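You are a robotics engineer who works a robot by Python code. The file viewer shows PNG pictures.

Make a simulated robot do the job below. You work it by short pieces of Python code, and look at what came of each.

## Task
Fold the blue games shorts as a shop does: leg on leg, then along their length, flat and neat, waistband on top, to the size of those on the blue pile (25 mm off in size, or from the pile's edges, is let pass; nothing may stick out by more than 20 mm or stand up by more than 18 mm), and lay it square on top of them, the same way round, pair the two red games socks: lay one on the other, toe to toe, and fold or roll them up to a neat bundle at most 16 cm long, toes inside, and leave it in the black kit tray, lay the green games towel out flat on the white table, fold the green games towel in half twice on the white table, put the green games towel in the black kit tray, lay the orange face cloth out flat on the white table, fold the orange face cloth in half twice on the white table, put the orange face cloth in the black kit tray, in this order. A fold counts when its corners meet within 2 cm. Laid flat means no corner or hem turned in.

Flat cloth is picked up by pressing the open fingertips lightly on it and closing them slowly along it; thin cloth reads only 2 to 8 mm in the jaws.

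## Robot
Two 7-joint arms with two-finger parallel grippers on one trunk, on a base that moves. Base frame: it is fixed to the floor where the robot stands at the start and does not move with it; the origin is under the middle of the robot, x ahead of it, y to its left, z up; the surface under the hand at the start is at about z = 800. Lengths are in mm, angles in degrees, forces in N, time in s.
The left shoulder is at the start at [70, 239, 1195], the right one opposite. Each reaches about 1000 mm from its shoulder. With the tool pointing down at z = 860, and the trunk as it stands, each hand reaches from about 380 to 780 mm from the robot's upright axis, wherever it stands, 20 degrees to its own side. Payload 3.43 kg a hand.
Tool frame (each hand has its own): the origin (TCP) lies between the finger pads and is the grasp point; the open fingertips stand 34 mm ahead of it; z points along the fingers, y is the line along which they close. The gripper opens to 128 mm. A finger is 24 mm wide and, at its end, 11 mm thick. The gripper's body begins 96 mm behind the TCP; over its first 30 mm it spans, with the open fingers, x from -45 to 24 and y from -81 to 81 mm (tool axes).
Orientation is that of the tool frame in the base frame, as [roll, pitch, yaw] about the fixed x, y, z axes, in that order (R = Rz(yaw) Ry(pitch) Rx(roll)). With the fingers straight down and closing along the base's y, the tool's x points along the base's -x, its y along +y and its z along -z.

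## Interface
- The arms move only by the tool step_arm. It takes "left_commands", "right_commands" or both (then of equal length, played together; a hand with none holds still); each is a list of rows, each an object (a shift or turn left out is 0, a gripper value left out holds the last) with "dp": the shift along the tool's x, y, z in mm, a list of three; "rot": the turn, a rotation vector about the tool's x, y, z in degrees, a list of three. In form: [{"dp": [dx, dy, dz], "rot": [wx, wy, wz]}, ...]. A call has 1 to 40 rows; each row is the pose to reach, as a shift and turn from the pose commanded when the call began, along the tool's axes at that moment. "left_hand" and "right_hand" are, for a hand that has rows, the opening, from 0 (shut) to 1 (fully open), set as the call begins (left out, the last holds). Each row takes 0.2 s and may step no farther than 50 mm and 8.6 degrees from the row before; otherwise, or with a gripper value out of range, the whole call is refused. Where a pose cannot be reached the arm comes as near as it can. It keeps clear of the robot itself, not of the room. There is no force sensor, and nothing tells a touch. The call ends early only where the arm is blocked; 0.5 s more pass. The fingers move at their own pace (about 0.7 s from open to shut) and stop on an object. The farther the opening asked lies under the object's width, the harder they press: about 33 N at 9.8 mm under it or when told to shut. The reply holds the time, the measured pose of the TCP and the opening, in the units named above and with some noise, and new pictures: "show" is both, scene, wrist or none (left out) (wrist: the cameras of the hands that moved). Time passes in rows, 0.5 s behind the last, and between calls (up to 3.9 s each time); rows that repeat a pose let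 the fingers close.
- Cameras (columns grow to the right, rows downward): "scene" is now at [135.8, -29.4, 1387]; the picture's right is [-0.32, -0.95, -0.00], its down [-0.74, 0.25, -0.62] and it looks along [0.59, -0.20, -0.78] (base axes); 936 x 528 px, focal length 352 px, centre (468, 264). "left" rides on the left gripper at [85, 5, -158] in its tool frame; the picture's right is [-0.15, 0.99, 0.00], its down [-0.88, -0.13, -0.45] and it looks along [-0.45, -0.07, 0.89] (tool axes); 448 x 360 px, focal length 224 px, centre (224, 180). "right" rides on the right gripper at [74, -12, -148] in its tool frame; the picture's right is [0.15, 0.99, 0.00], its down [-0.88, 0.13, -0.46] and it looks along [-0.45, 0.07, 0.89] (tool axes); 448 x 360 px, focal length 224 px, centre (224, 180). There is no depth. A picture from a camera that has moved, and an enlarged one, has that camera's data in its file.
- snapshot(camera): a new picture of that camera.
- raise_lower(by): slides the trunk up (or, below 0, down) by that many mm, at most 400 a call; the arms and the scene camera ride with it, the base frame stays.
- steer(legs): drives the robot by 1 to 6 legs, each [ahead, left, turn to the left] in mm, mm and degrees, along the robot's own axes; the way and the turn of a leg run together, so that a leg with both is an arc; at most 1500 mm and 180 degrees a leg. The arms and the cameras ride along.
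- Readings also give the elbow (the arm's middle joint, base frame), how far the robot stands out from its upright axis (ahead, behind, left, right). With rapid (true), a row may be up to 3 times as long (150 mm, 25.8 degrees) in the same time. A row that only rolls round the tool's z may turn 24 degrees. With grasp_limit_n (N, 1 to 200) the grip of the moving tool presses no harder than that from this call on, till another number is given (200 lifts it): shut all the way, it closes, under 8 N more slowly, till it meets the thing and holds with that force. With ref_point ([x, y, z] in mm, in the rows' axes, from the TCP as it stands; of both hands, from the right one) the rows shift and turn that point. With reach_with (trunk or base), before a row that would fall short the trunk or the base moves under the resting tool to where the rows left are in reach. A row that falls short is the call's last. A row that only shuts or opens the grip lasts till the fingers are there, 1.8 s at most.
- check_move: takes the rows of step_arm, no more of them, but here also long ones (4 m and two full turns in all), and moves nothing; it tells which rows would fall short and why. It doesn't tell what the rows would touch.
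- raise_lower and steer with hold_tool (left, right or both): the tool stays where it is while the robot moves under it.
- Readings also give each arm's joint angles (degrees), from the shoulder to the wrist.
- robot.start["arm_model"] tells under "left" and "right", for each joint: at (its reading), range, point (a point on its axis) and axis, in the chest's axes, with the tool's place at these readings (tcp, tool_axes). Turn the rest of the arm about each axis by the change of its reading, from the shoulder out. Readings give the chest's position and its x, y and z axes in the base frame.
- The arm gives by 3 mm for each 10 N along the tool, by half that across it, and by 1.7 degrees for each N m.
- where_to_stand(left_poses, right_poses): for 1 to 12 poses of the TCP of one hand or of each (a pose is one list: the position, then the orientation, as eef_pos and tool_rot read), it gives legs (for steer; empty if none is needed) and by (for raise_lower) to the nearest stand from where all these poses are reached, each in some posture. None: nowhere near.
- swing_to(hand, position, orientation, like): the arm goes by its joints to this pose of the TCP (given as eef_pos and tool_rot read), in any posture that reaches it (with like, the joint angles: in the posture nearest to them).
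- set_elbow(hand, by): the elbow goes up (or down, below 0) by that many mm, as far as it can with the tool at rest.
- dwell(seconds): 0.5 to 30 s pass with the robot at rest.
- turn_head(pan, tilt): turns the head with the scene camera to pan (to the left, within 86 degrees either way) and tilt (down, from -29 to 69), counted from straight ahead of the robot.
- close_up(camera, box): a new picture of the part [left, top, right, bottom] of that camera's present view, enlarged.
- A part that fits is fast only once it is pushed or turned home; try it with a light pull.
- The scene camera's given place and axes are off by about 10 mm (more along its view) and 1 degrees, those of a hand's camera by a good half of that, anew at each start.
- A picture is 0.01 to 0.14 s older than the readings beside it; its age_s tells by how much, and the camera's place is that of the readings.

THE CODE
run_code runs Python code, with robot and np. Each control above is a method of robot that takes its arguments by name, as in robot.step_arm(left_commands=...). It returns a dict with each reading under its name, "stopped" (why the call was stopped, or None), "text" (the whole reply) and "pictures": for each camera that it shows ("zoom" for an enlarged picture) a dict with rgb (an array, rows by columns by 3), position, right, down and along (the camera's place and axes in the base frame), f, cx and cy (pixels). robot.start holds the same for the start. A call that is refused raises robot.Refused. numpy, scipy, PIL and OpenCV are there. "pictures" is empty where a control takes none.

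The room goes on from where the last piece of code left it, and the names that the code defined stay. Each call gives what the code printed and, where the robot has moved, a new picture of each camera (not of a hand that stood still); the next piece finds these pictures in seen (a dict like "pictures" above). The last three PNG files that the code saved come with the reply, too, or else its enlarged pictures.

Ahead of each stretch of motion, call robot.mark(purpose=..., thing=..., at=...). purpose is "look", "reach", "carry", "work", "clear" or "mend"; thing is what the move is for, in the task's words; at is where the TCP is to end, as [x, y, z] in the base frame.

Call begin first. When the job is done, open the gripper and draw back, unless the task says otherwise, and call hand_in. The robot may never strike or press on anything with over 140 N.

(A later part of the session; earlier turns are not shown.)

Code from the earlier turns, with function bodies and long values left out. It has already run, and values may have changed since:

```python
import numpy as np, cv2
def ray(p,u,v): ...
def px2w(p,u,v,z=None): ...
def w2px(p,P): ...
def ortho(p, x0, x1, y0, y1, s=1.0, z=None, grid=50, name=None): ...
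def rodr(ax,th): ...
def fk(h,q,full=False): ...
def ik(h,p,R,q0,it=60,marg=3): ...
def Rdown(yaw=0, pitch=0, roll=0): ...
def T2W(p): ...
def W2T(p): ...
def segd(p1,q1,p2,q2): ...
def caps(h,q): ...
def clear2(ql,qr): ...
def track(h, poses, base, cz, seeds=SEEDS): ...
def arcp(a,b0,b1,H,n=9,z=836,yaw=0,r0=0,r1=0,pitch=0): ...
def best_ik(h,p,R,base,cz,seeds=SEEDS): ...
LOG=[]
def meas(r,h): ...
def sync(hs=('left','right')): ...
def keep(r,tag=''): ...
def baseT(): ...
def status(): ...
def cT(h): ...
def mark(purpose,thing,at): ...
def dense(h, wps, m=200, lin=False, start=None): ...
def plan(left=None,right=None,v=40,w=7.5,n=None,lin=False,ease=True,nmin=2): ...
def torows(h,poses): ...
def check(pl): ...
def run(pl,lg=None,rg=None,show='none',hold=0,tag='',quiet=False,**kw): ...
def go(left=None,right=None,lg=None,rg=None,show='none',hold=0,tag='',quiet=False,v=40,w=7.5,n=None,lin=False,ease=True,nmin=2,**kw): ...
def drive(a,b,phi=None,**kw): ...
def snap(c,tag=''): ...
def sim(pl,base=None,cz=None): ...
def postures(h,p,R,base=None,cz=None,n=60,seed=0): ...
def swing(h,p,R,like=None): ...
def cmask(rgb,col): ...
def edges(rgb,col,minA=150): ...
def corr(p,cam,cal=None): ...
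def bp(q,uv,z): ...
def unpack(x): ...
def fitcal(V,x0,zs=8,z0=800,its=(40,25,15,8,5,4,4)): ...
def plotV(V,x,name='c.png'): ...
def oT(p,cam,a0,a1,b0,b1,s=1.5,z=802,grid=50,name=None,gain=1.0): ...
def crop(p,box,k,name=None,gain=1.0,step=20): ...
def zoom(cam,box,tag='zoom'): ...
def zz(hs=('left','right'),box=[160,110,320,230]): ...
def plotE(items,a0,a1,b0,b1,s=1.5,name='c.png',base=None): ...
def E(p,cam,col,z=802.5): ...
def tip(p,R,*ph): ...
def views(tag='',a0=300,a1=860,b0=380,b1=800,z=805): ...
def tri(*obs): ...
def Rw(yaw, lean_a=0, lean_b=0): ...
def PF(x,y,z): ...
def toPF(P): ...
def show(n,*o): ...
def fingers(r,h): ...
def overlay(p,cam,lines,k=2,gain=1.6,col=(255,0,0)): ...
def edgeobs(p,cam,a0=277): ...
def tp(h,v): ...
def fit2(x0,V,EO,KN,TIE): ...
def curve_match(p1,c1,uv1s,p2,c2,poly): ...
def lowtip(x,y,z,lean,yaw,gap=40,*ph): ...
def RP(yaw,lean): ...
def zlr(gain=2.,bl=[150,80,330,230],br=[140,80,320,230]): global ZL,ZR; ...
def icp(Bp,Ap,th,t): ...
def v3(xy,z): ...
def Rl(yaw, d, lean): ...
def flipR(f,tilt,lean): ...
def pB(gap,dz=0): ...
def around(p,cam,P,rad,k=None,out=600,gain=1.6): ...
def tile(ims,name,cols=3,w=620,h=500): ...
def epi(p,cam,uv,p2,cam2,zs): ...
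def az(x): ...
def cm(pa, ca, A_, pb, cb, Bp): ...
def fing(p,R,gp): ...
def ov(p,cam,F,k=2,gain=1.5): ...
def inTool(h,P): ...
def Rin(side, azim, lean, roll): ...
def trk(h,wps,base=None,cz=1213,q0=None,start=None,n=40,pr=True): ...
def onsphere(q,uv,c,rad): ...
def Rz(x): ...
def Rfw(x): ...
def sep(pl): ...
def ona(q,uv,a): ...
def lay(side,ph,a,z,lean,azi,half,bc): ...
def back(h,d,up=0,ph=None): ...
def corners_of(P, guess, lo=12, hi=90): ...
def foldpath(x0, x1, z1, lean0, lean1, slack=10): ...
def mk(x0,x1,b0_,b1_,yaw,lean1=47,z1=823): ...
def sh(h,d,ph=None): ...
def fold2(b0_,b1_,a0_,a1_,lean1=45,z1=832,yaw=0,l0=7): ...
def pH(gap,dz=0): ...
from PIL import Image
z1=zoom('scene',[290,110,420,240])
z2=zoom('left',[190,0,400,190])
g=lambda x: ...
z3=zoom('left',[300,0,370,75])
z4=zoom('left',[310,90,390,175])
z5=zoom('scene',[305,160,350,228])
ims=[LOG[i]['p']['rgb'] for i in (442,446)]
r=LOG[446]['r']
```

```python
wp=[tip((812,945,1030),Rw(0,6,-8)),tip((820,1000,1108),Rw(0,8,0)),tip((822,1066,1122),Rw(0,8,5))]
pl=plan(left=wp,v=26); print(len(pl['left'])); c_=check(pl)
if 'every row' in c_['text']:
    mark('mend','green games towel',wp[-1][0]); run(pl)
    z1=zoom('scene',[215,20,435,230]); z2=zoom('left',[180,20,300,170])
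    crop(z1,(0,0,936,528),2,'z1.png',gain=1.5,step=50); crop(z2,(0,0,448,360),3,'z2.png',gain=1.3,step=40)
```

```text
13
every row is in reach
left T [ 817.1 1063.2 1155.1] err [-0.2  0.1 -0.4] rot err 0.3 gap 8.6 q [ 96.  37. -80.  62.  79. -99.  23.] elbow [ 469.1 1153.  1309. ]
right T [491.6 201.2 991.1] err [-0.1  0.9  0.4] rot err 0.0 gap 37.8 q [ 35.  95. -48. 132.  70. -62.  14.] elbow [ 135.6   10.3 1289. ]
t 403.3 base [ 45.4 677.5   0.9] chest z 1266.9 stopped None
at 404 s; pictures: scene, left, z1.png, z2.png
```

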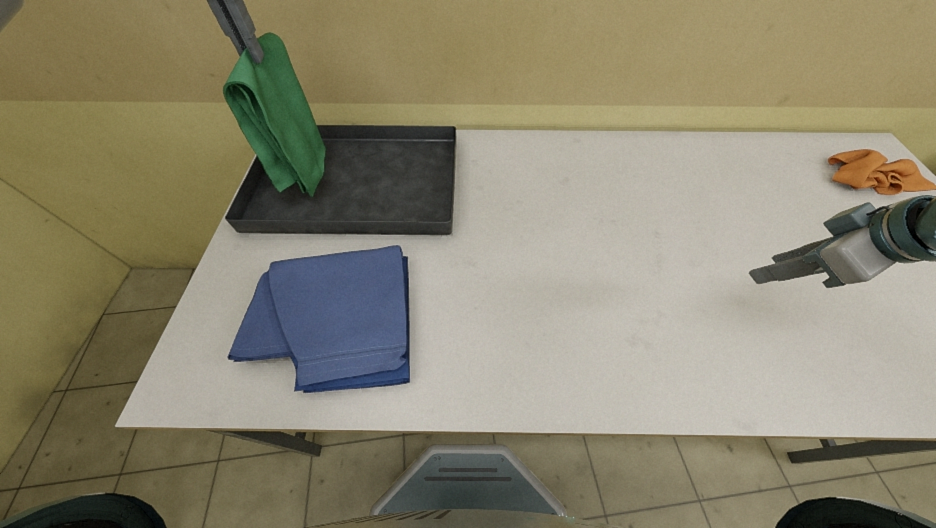

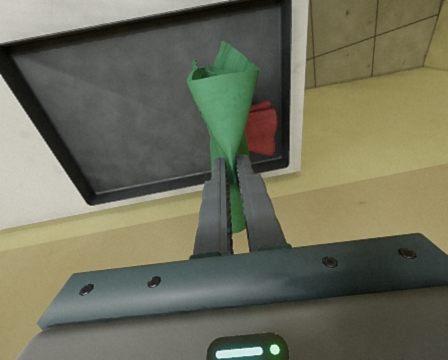

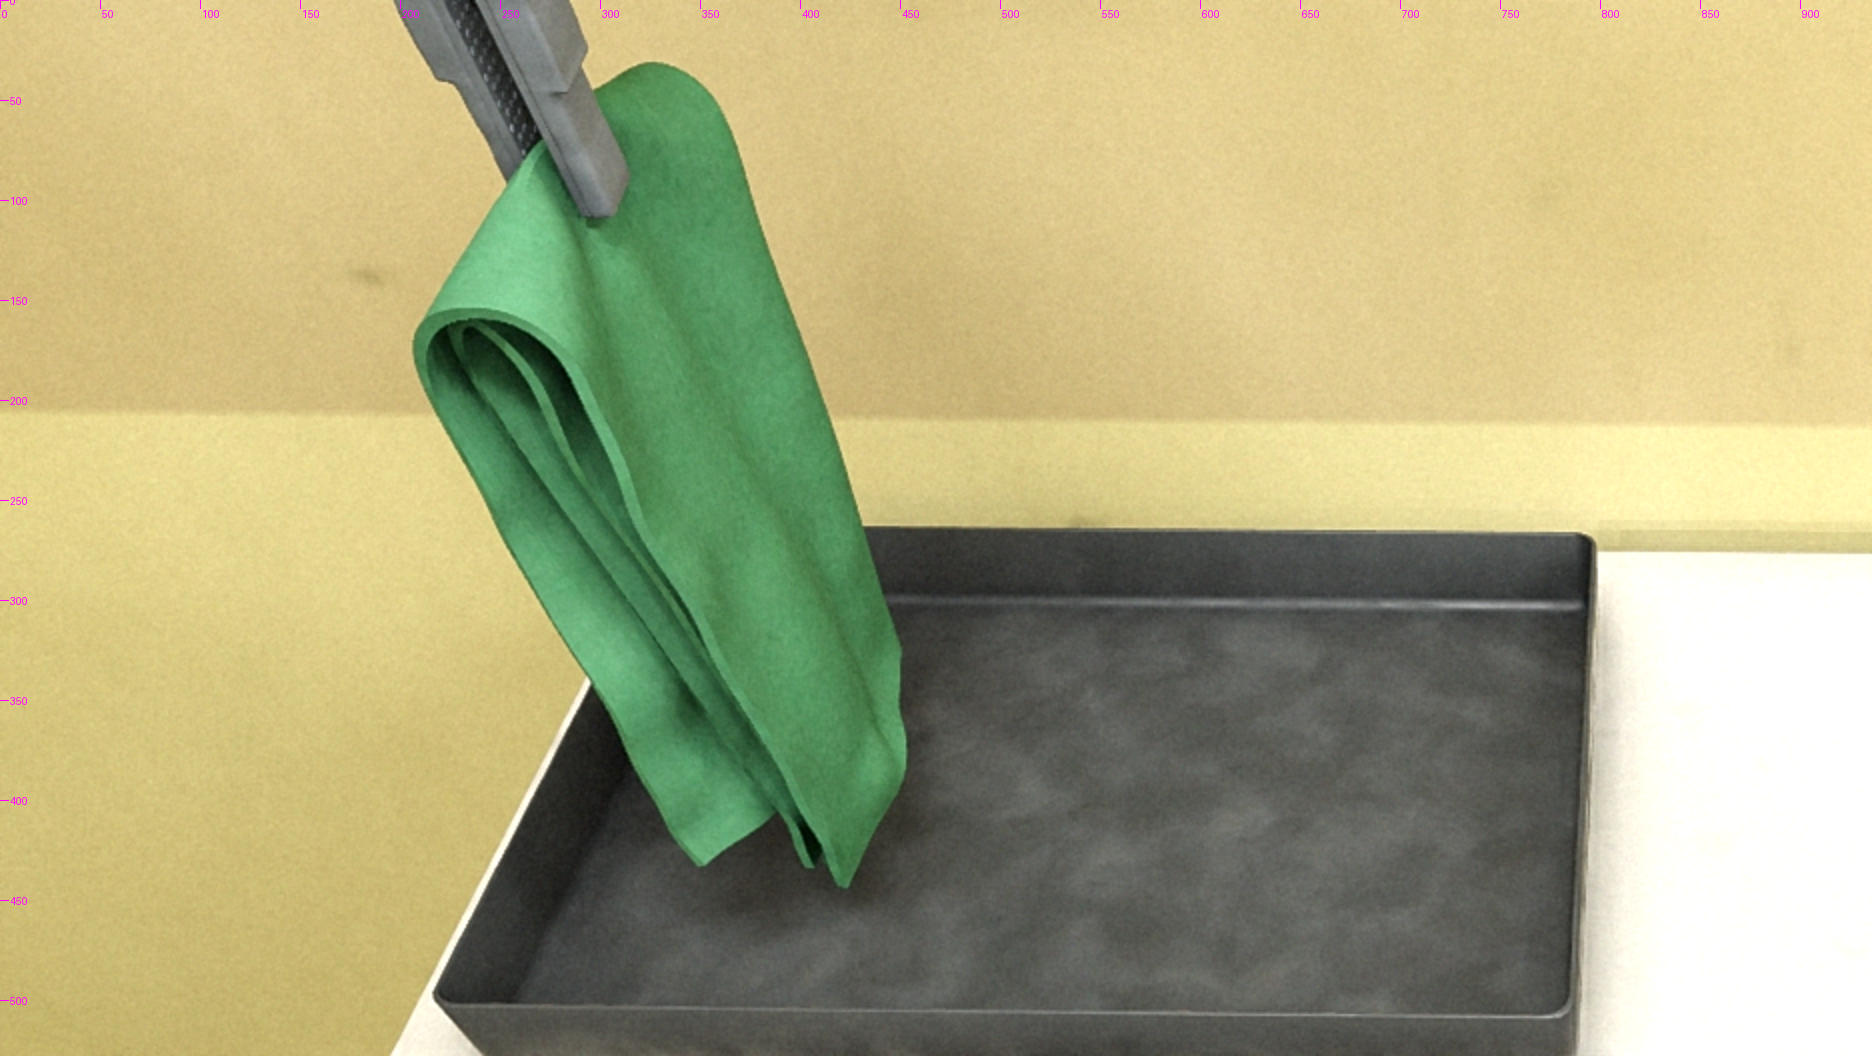

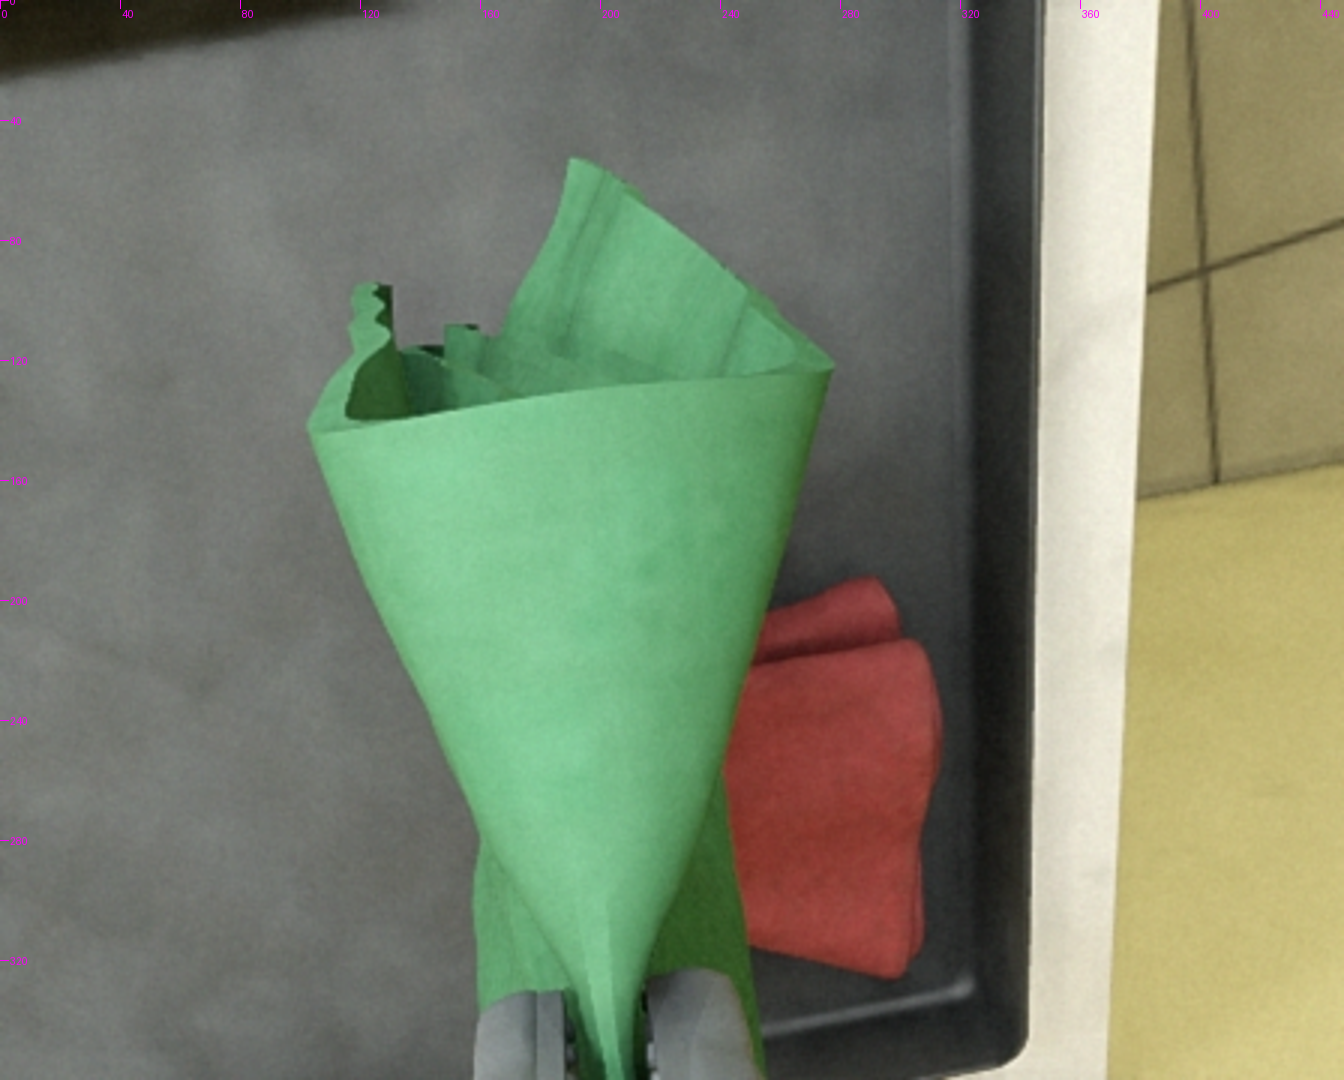

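```python
z1=zoom('scene',[255,140,345,205]); z2=zoom('left',[180,30,260,95])
crop(z1,(0,0,936,528),2,'z1.png',gain=1.7,step=50); crop(z2,(0,0,448,360),3,'z2.png',gain=1.3,step=40);
```

```text
at 407 s; pictures: z1.png, z2.png
```

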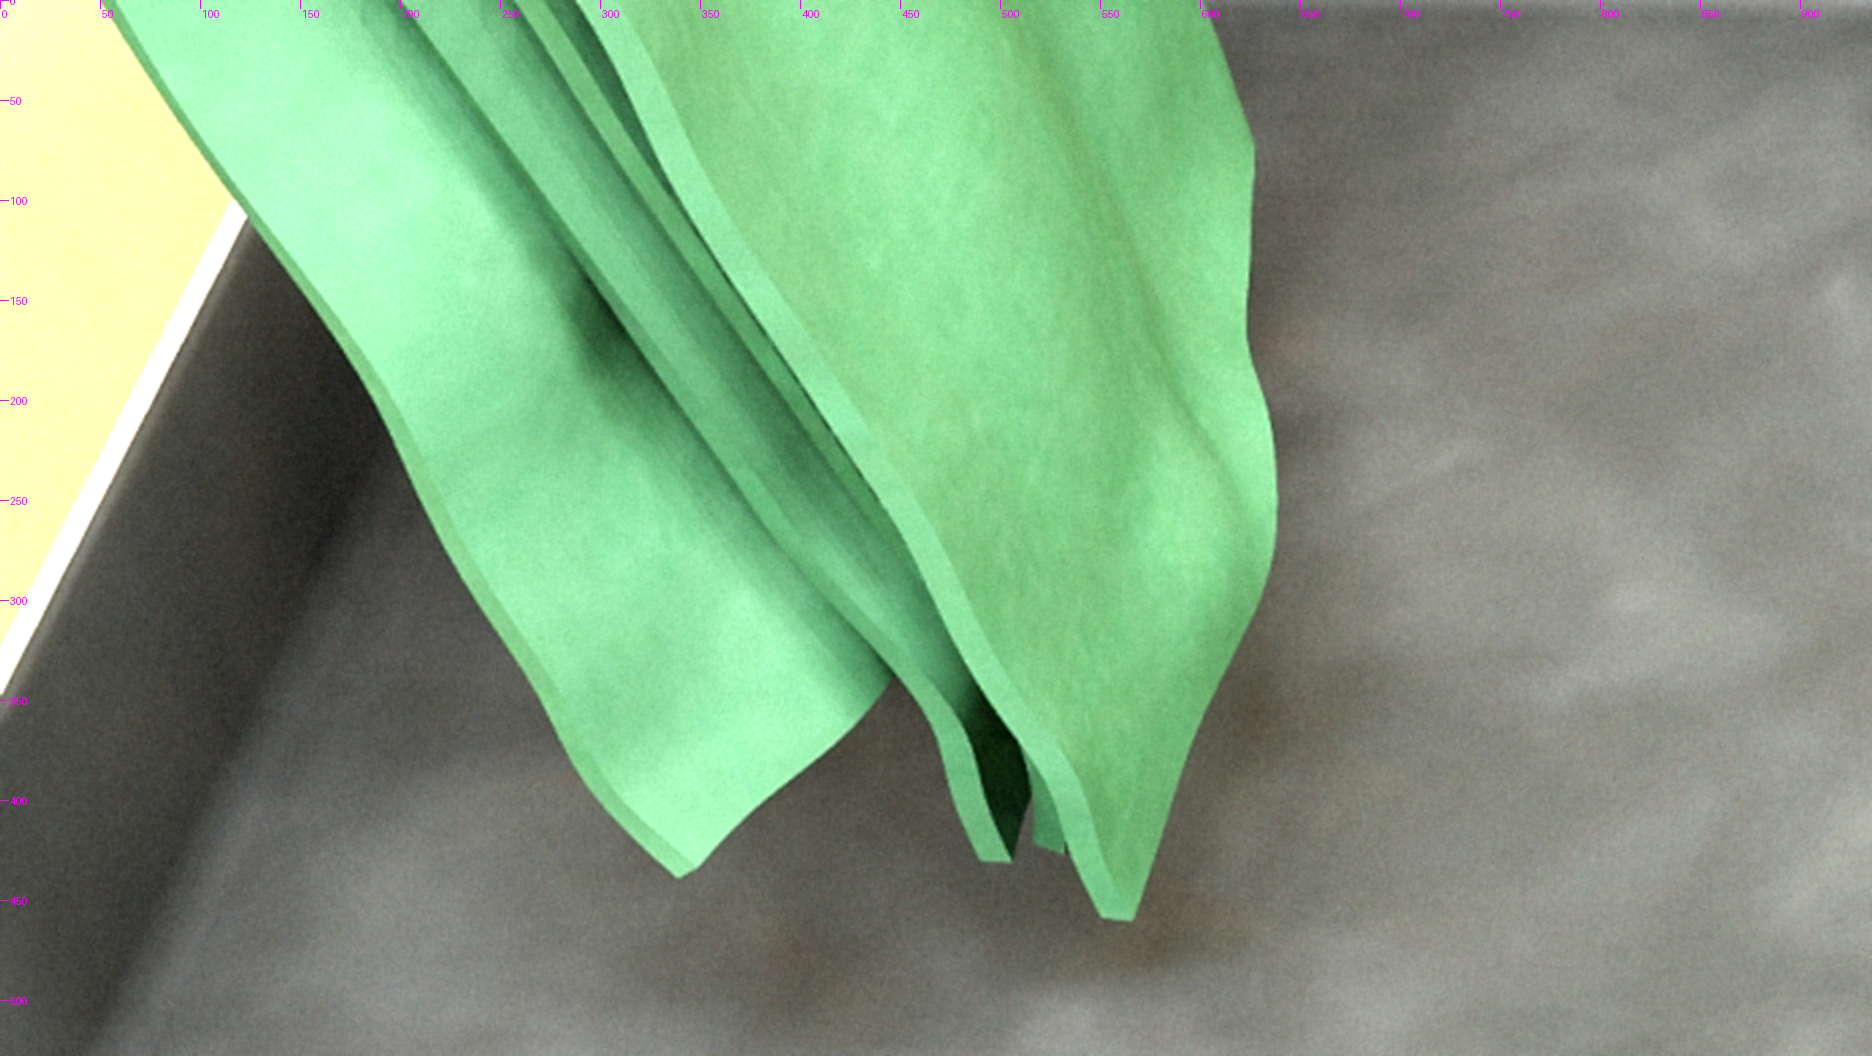

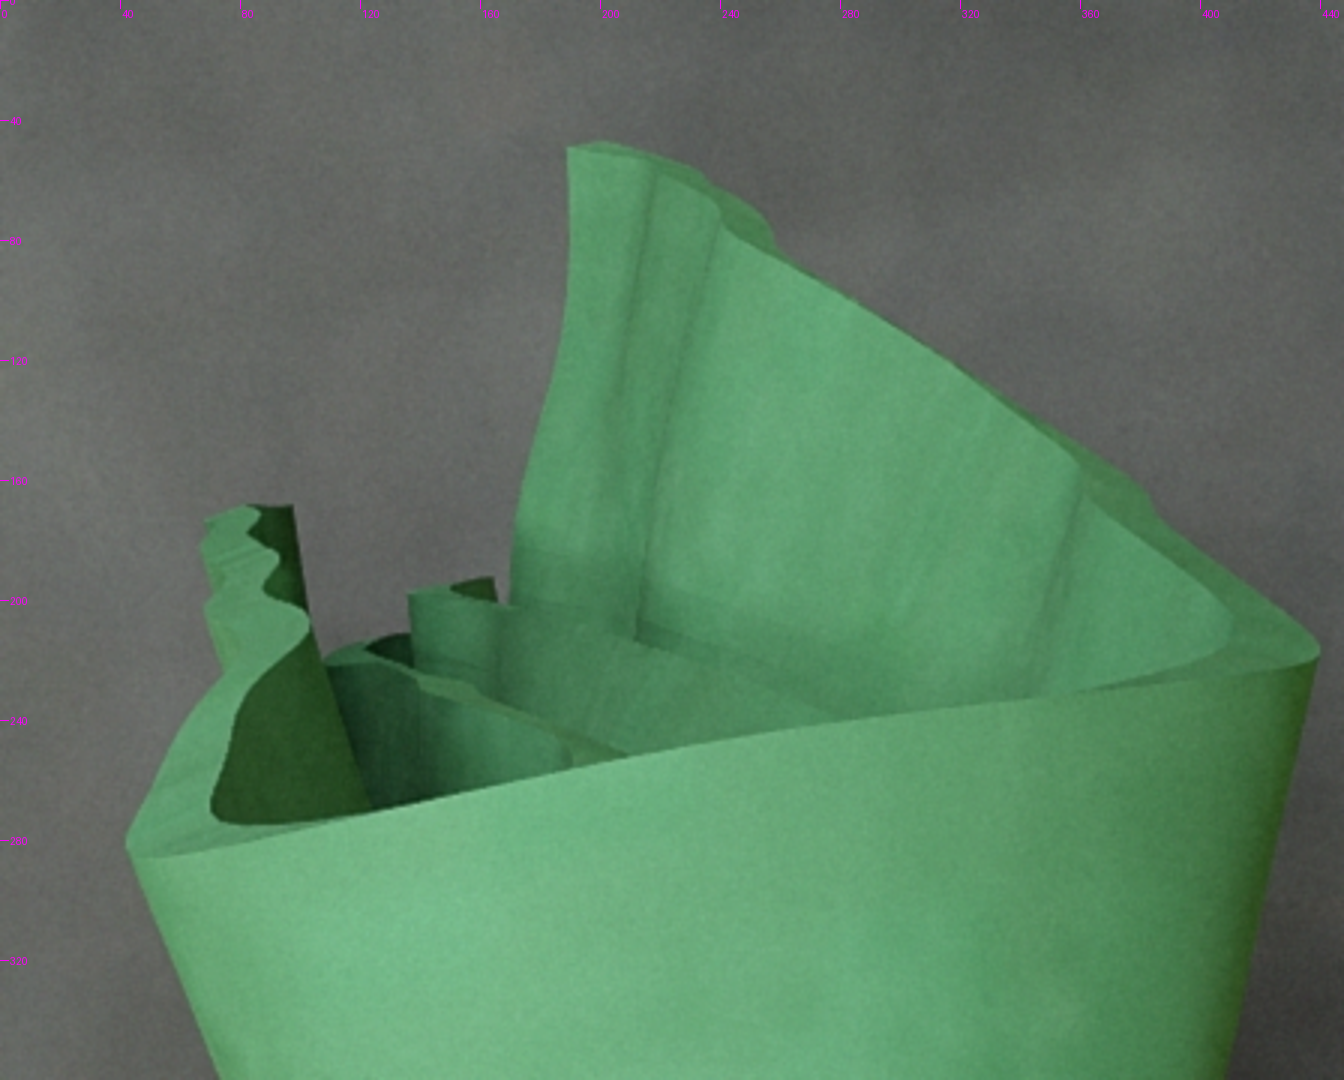

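```python
tp=cT('left')[0]+34*cT('left')[1][:,2]; print(tp)
for nm,u1,u2 in [('top',(345,436),(193,50)),('third',(498,430),(160,194)),('second',(525,423),(133,212)),('bottom',(558,459),(92,170))]:
    X,e=tri((z1,'scene',u1),(z2,'left',u2)); print(nm,X.round(0),round(e,1),np.linalg.norm(X-tp).round(0))
# roll-side end of the bottom pair, guess on its height
for z in (850,860,870): print(bp(corr(z1,'scene'),np.array([[627,75],[638,260]],float),z).round(0))
zz=zoom('right',[0,0,448,360]); crop(zz,(0,0,448,360),3,'z2.png',gain=1.2,step=40);
```

```text
[ 822. 1066. 1122.]
top [ 728. 1086.  886.] 0.1 255.0
third [ 768. 1071.  848.] 0.4 279.0
second [ 771. 1062.  849.] 1.0 277.0
bottom [ 757. 1051.  848.] 0.2 282.0
[[ 920. 1071.  850.]
 [ 837. 1047.  850.]]
[[ 908. 1064.  860.]
 [ 826. 1041.  860.]]
[[ 895. 1058.  870.]
 [ 815. 1034.  870.]]
at 407 s; pictures: z2.png
```

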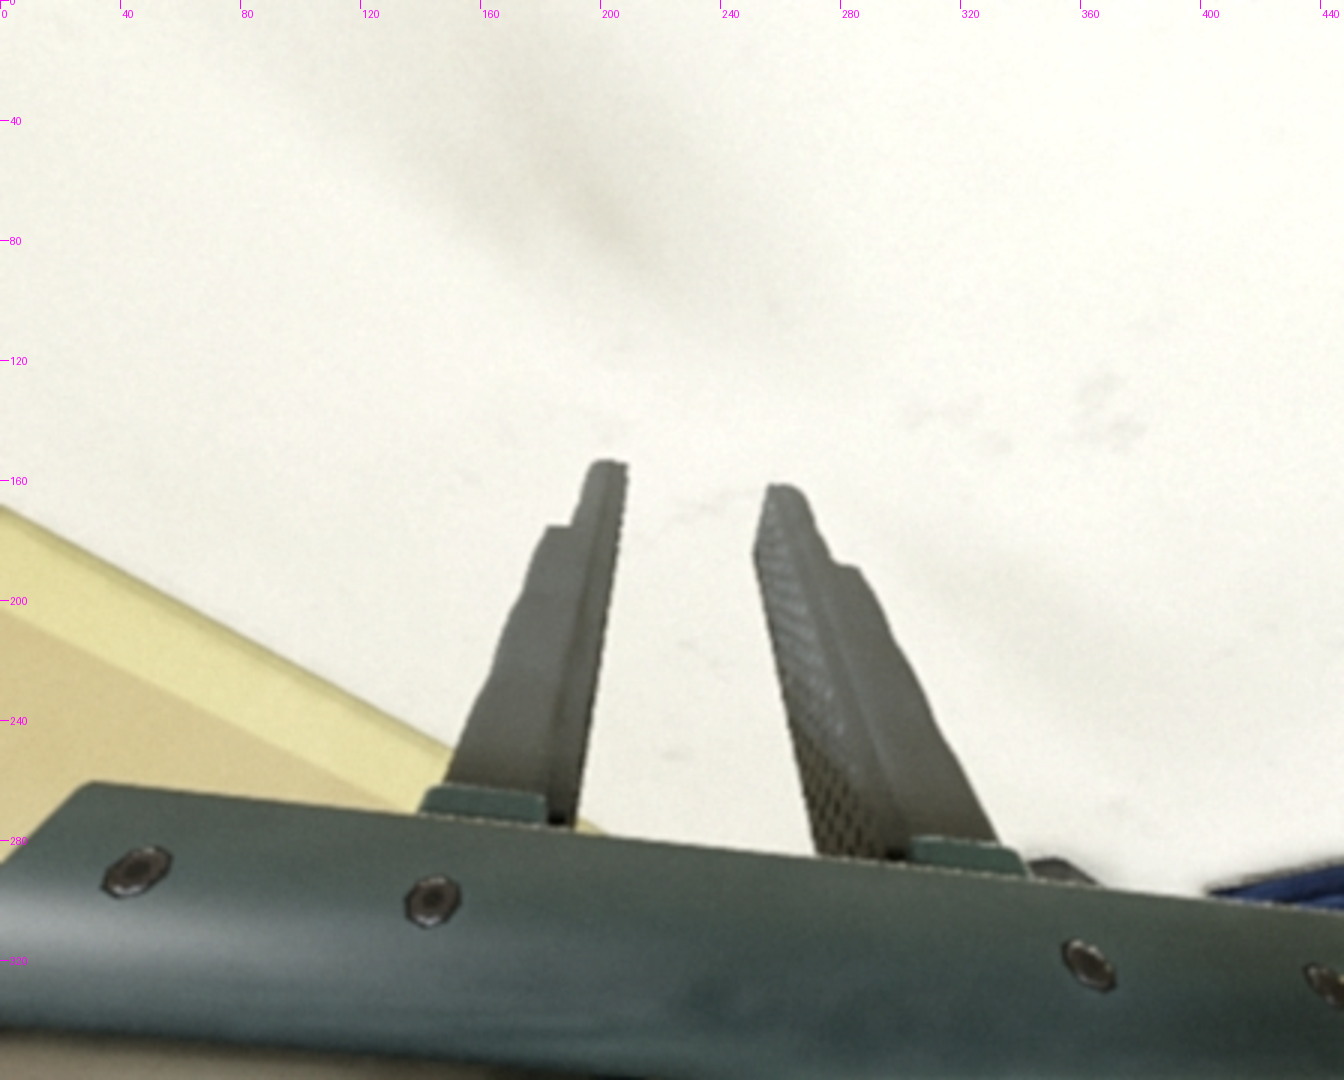

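```python
def layp(a,la):
    return [tip((a-8,1060,1092),Rw(0,8,2)),tip((a,1020,1070),Rw(0,8,-2)),tip((a,980,1053),Rw(0,8,-5)),tip((a,935,1028),Rw(0,la,-8)),tip((a,875,978),Rw(0,la,-10)),tip((a,835,928),Rw(0,la,-10)),tip((a,802,878),Rw(0,la,-10)),tip((a,772,832),Rw(0,la,-10)),tip((a,765,820),Rw(0,la,-10))]
for a,la in [(845,4),(845,8),(845,12),(835,8)]:
    pl=plan(left=layp(a,la),v=24); print(a,la,len(pl['left'])); c_=check(pl)
```

```text
845 4 22
every row is in reach
845 8 22
every row is in reach
845 12 22
every row is in reach
835 8 23
every row is in reach
at 407 s; pictures: scene
```

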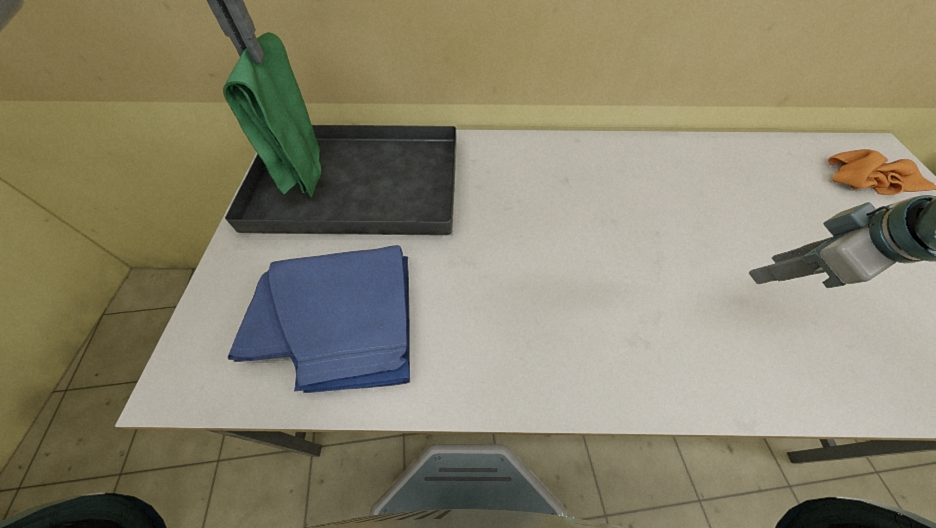

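```python
def layp(a,la):
    return [tip((a-6,1062,1094),Rw(0,la+2,0)),tip((a,1022,1071),Rw(0,la,-3)),tip((a,980,1053),Rw(0,la,-6)),tip((a,935,1028),Rw(0,la,-9)),tip((a,875,978),Rw(0,la,-10)),tip((a,835,928),Rw(0,la,-10)),tip((a,802,878),Rw(0,la,-10)),tip((a,772,832),Rw(0,la,-10)),tip((a,765,820),Rw(0,la,-10))]
W=layp(842,0)
c_=check(plan(left=W,v=24))
pl=plan(left=W[:5],v=22); print(len(pl['left']))
if 'every row' in c_['text']:
    mark('carry','green games towel',W[-1][0]); run(pl)
    z1=zoom('scene',[290,90,450,240]); z2=zoom('left',[190,0,448,200])
    crop(z1,(0,0,936,528),2,'z1.png',gain=1.6,step=50); crop(z2,(0,0,448,360),3,'z2.png',gain=1.3,step=40)
```

```text
every row is in reach
16
left T [ 841.9  881.5 1011.5] err [-0.1  0.6  0. ] rot err 0.2 gap 8.6 q [ 84.  20. -78.  48.  88. -89.  26.] elbow [ 522. 1042. 1231.]
right T [491.7 200.7 990.9] err [0.1 0.4 0.2] rot err 0.0 gap 37.8 q [ 35.  95. -48. 132.  70. -63.  15.] elbow [ 135.6   10.3 1289. ]
t 411.1 base [ 45.4 677.5   0.9] chest z 1267.2 stopped None
at 411 s; pictures: scene, left, z1.png, z2.png
```

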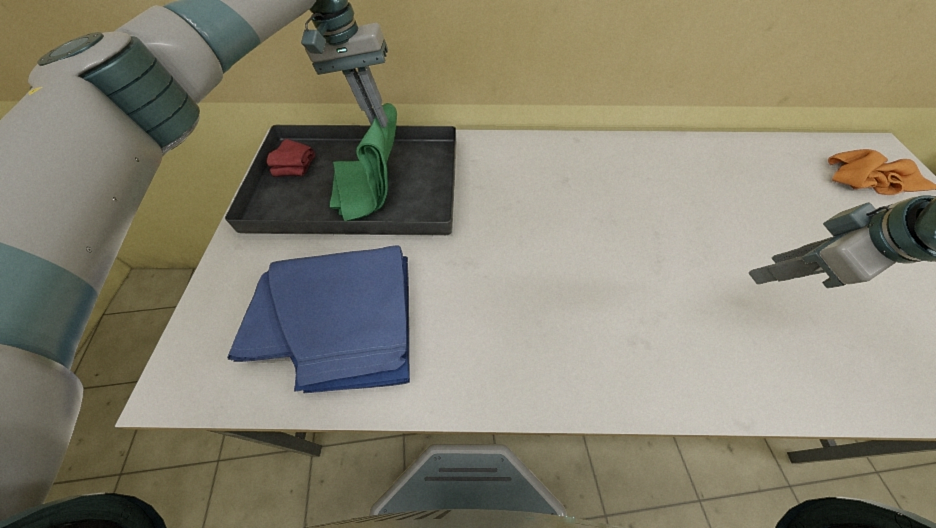

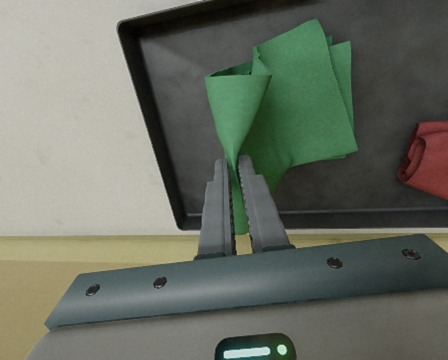

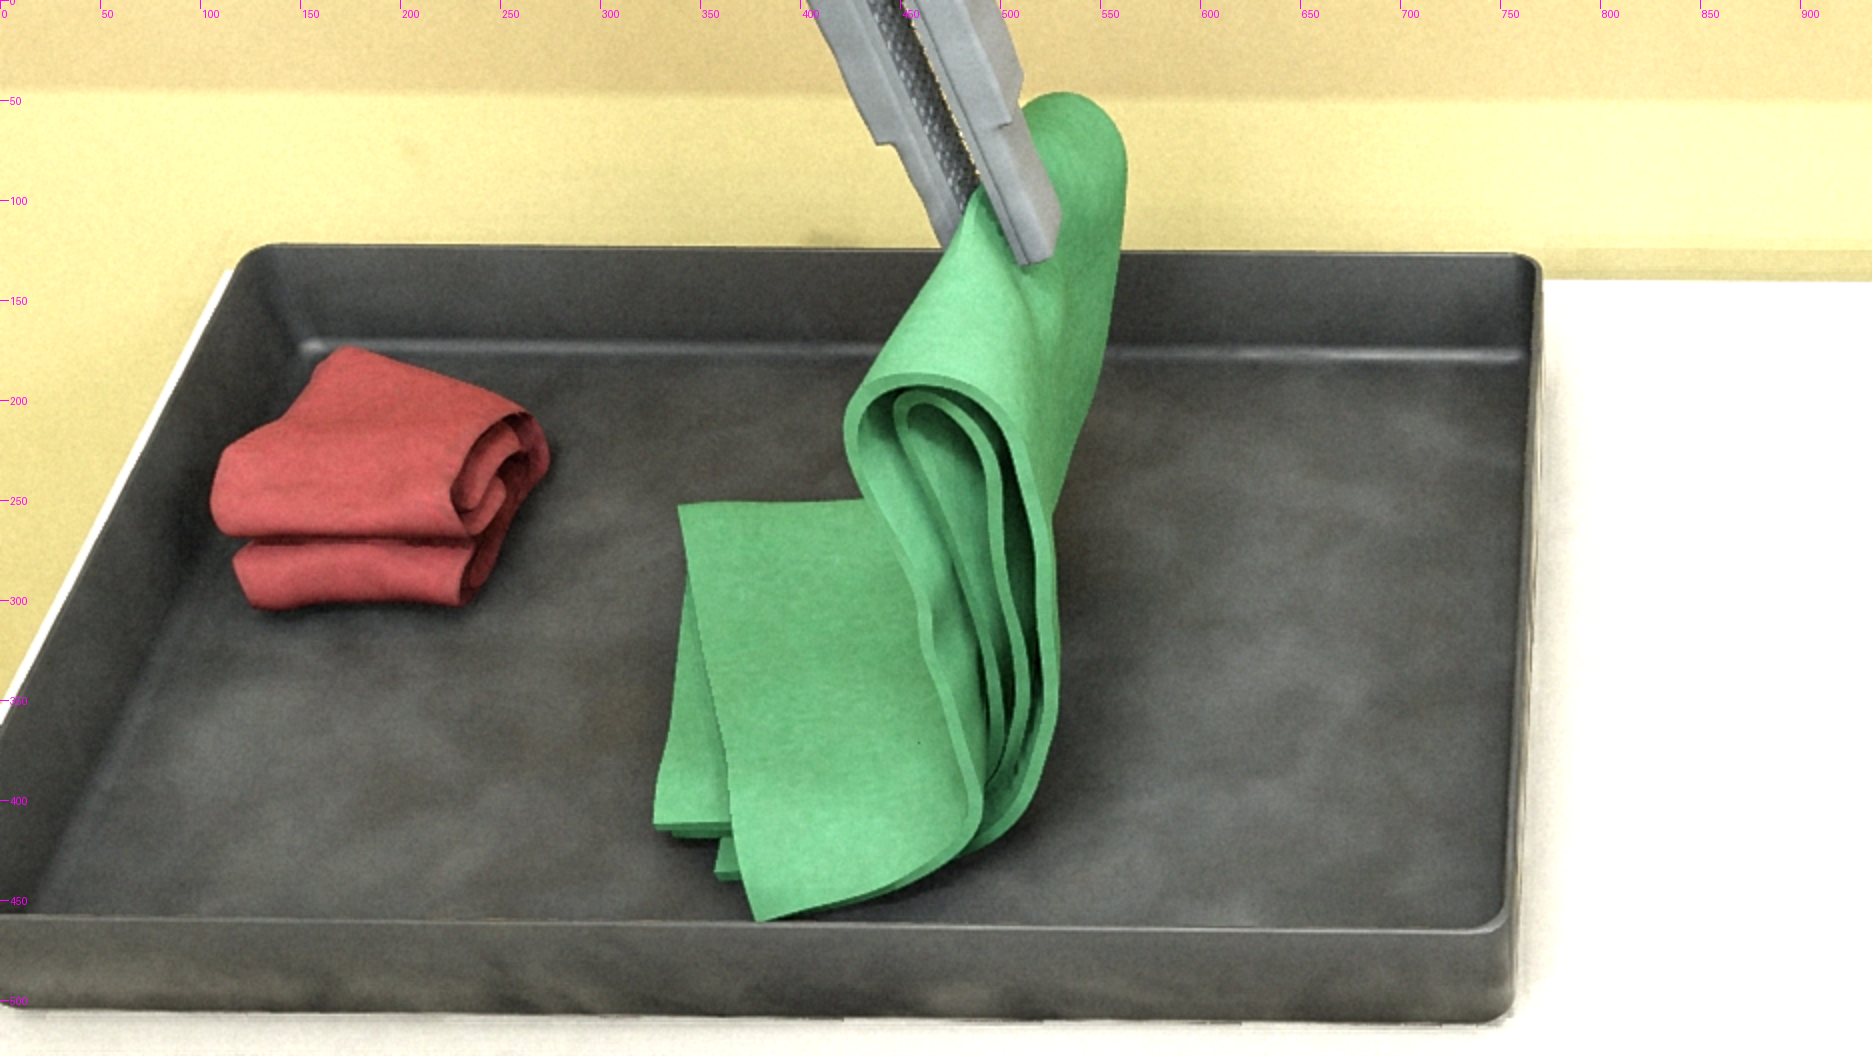

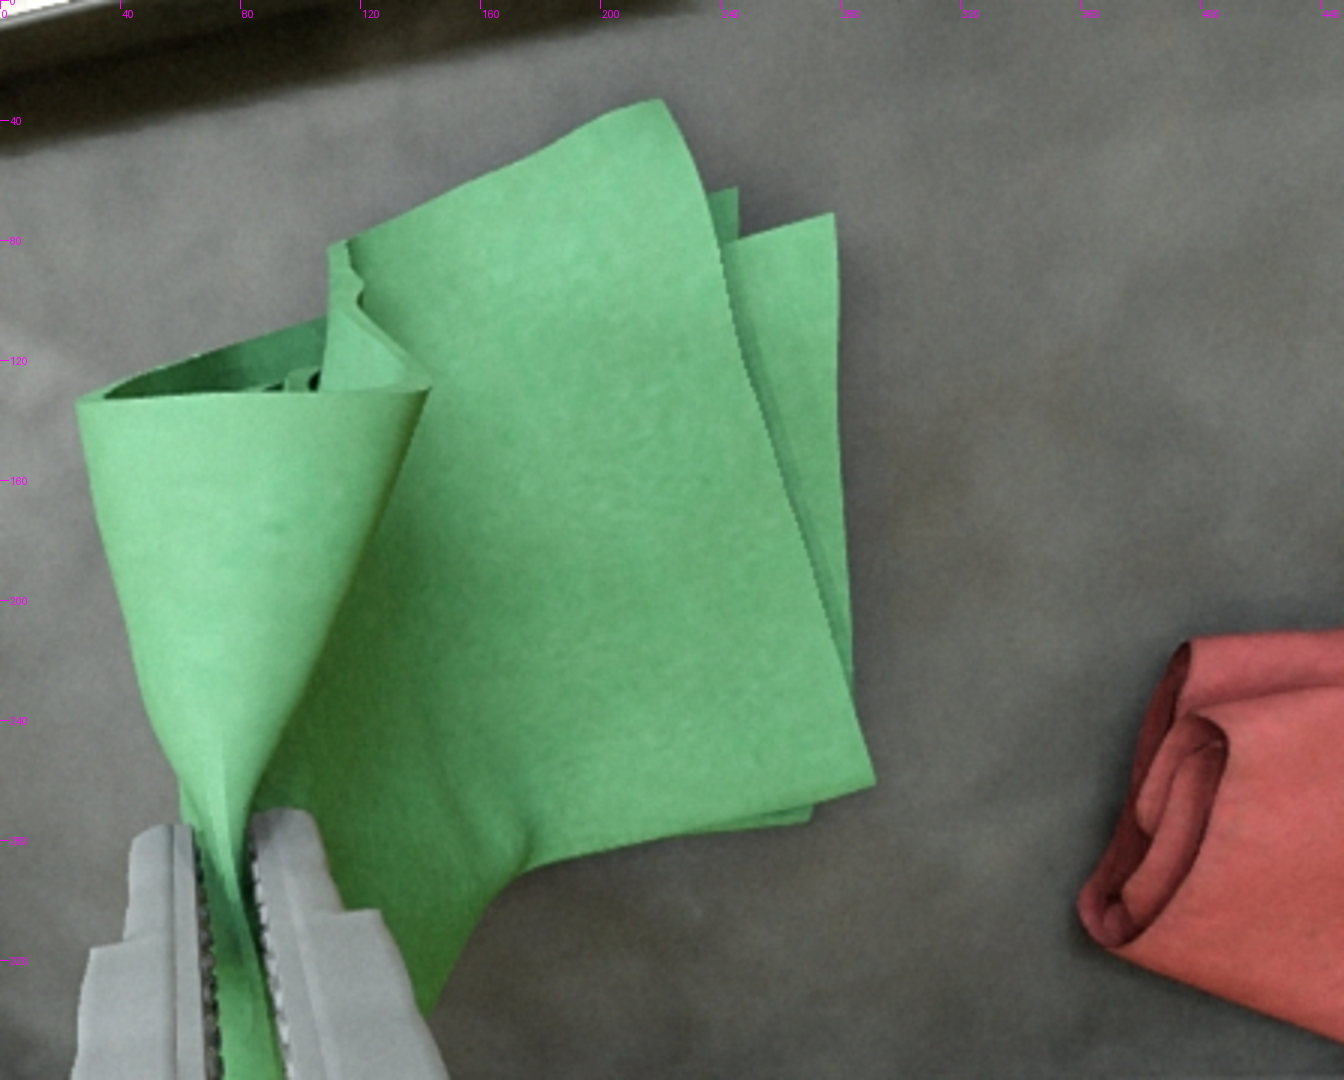

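```python
for nm,u1,u2 in [('top',(379,459),(220,33)),('third',(327,412),(278,71)),('bottom',(357,437),(246,62)),('roll top',(339,253),(292,261))]:
    X,e=tri((z1,'scene',u1),(z2,'left',u2)); print(nm,X.round(0),round(e,1))
print('second',bp(corr(z1,'scene'),np.array([[337,416]],float),809).round(0),'roll bot',bp(corr(z2,'left'),np.array([[270,273]],float),808).round(0))
```

```text
top [719. 975. 811.] 0.3
third [ 750. 1013.  822.] 0.1
bottom [740. 995. 809.] 0.1
roll top [ 889. 1032.  837.] 0.1
second [[ 758. 1013.  809.]] roll bot [[ 910. 1026.  808.]]
at 411 s; pictures: none, as the robot has not moved
```

```python
W=[tip((848,833,930),Rw(3,0,-10)),tip((853,800,880),Rw(5,0,-10)),tip((857,774,834),Rw(7,0,-10)),tip((857,769,821),Rw(7,0,-10))]
pl=plan(left=W,v=22); print(len(pl['left'])); c_=check(pl)
if 'every row' in c_['text']:
    run(pl)
    z1=zoom('scene',[310,110,470,240]); z2=snap('left')
    crop(z1,(0,0,936,528),2,'z1.png',gain=1.6,step=50); crop(z2,(0,0,448,360),3,'z2.png',gain=1.3,step=40)
```

```text
11
left hand would fall short: row 11 (row 11: the arm is stretched; short by 6.0 mm and 0.0 degrees; the last pose is in reach with the trunk moved by -50.0 mm; with reach_with the robot looks for a place from which the rows are in reach)
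at 411 s; pictures: scene
```

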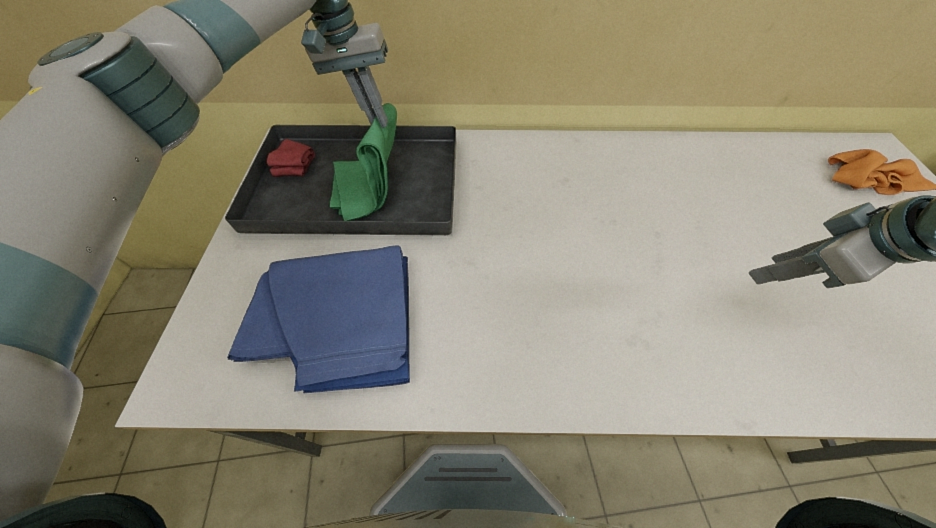

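```python
W=[tip((847,833,930),Rw(3,1,-10)),tip((852,800,880),Rw(5,2,-10)),tip((855,774,834),Rw(7,4,-10)),tip((855,769,822),Rw(7,4,-10))]
pl=plan(left=W,v=22); print(len(pl['left'])); c_=check(pl)
if 'every row' in c_['text']:
    run(pl)
    z1=zoom('scene',[310,110,470,240]); z2=snap('left')
    crop(z1,(0,0,936,528),2,'z1.png',gain=1.6,step=50); crop(z2,(0,0,448,360),3,'z2.png',gain=1.3,step=40)
```

```text
11
every row is in reach
left T [852.6 775.4 858.7] err [-0.   0.5  3.3] rot err 0.3 gap 8.6 q [ 73.   7. -80.  36.  81. -73.  34.] elbow [ 524.2  946.5 1152. ]
right T [491.2 200.6 991. ] err [-0.4  0.2  0.3] rot err 0.0 gap 37.8 q [ 35.  94. -48. 132.  69. -63.  15.] elbow [ 136.5   10.7 1289. ]
t 413.9 base [ 45.5 677.4   0.9] chest z 1268.6 stopped None
at 414 s; pictures: scene, left, z1.png, z2.png
```

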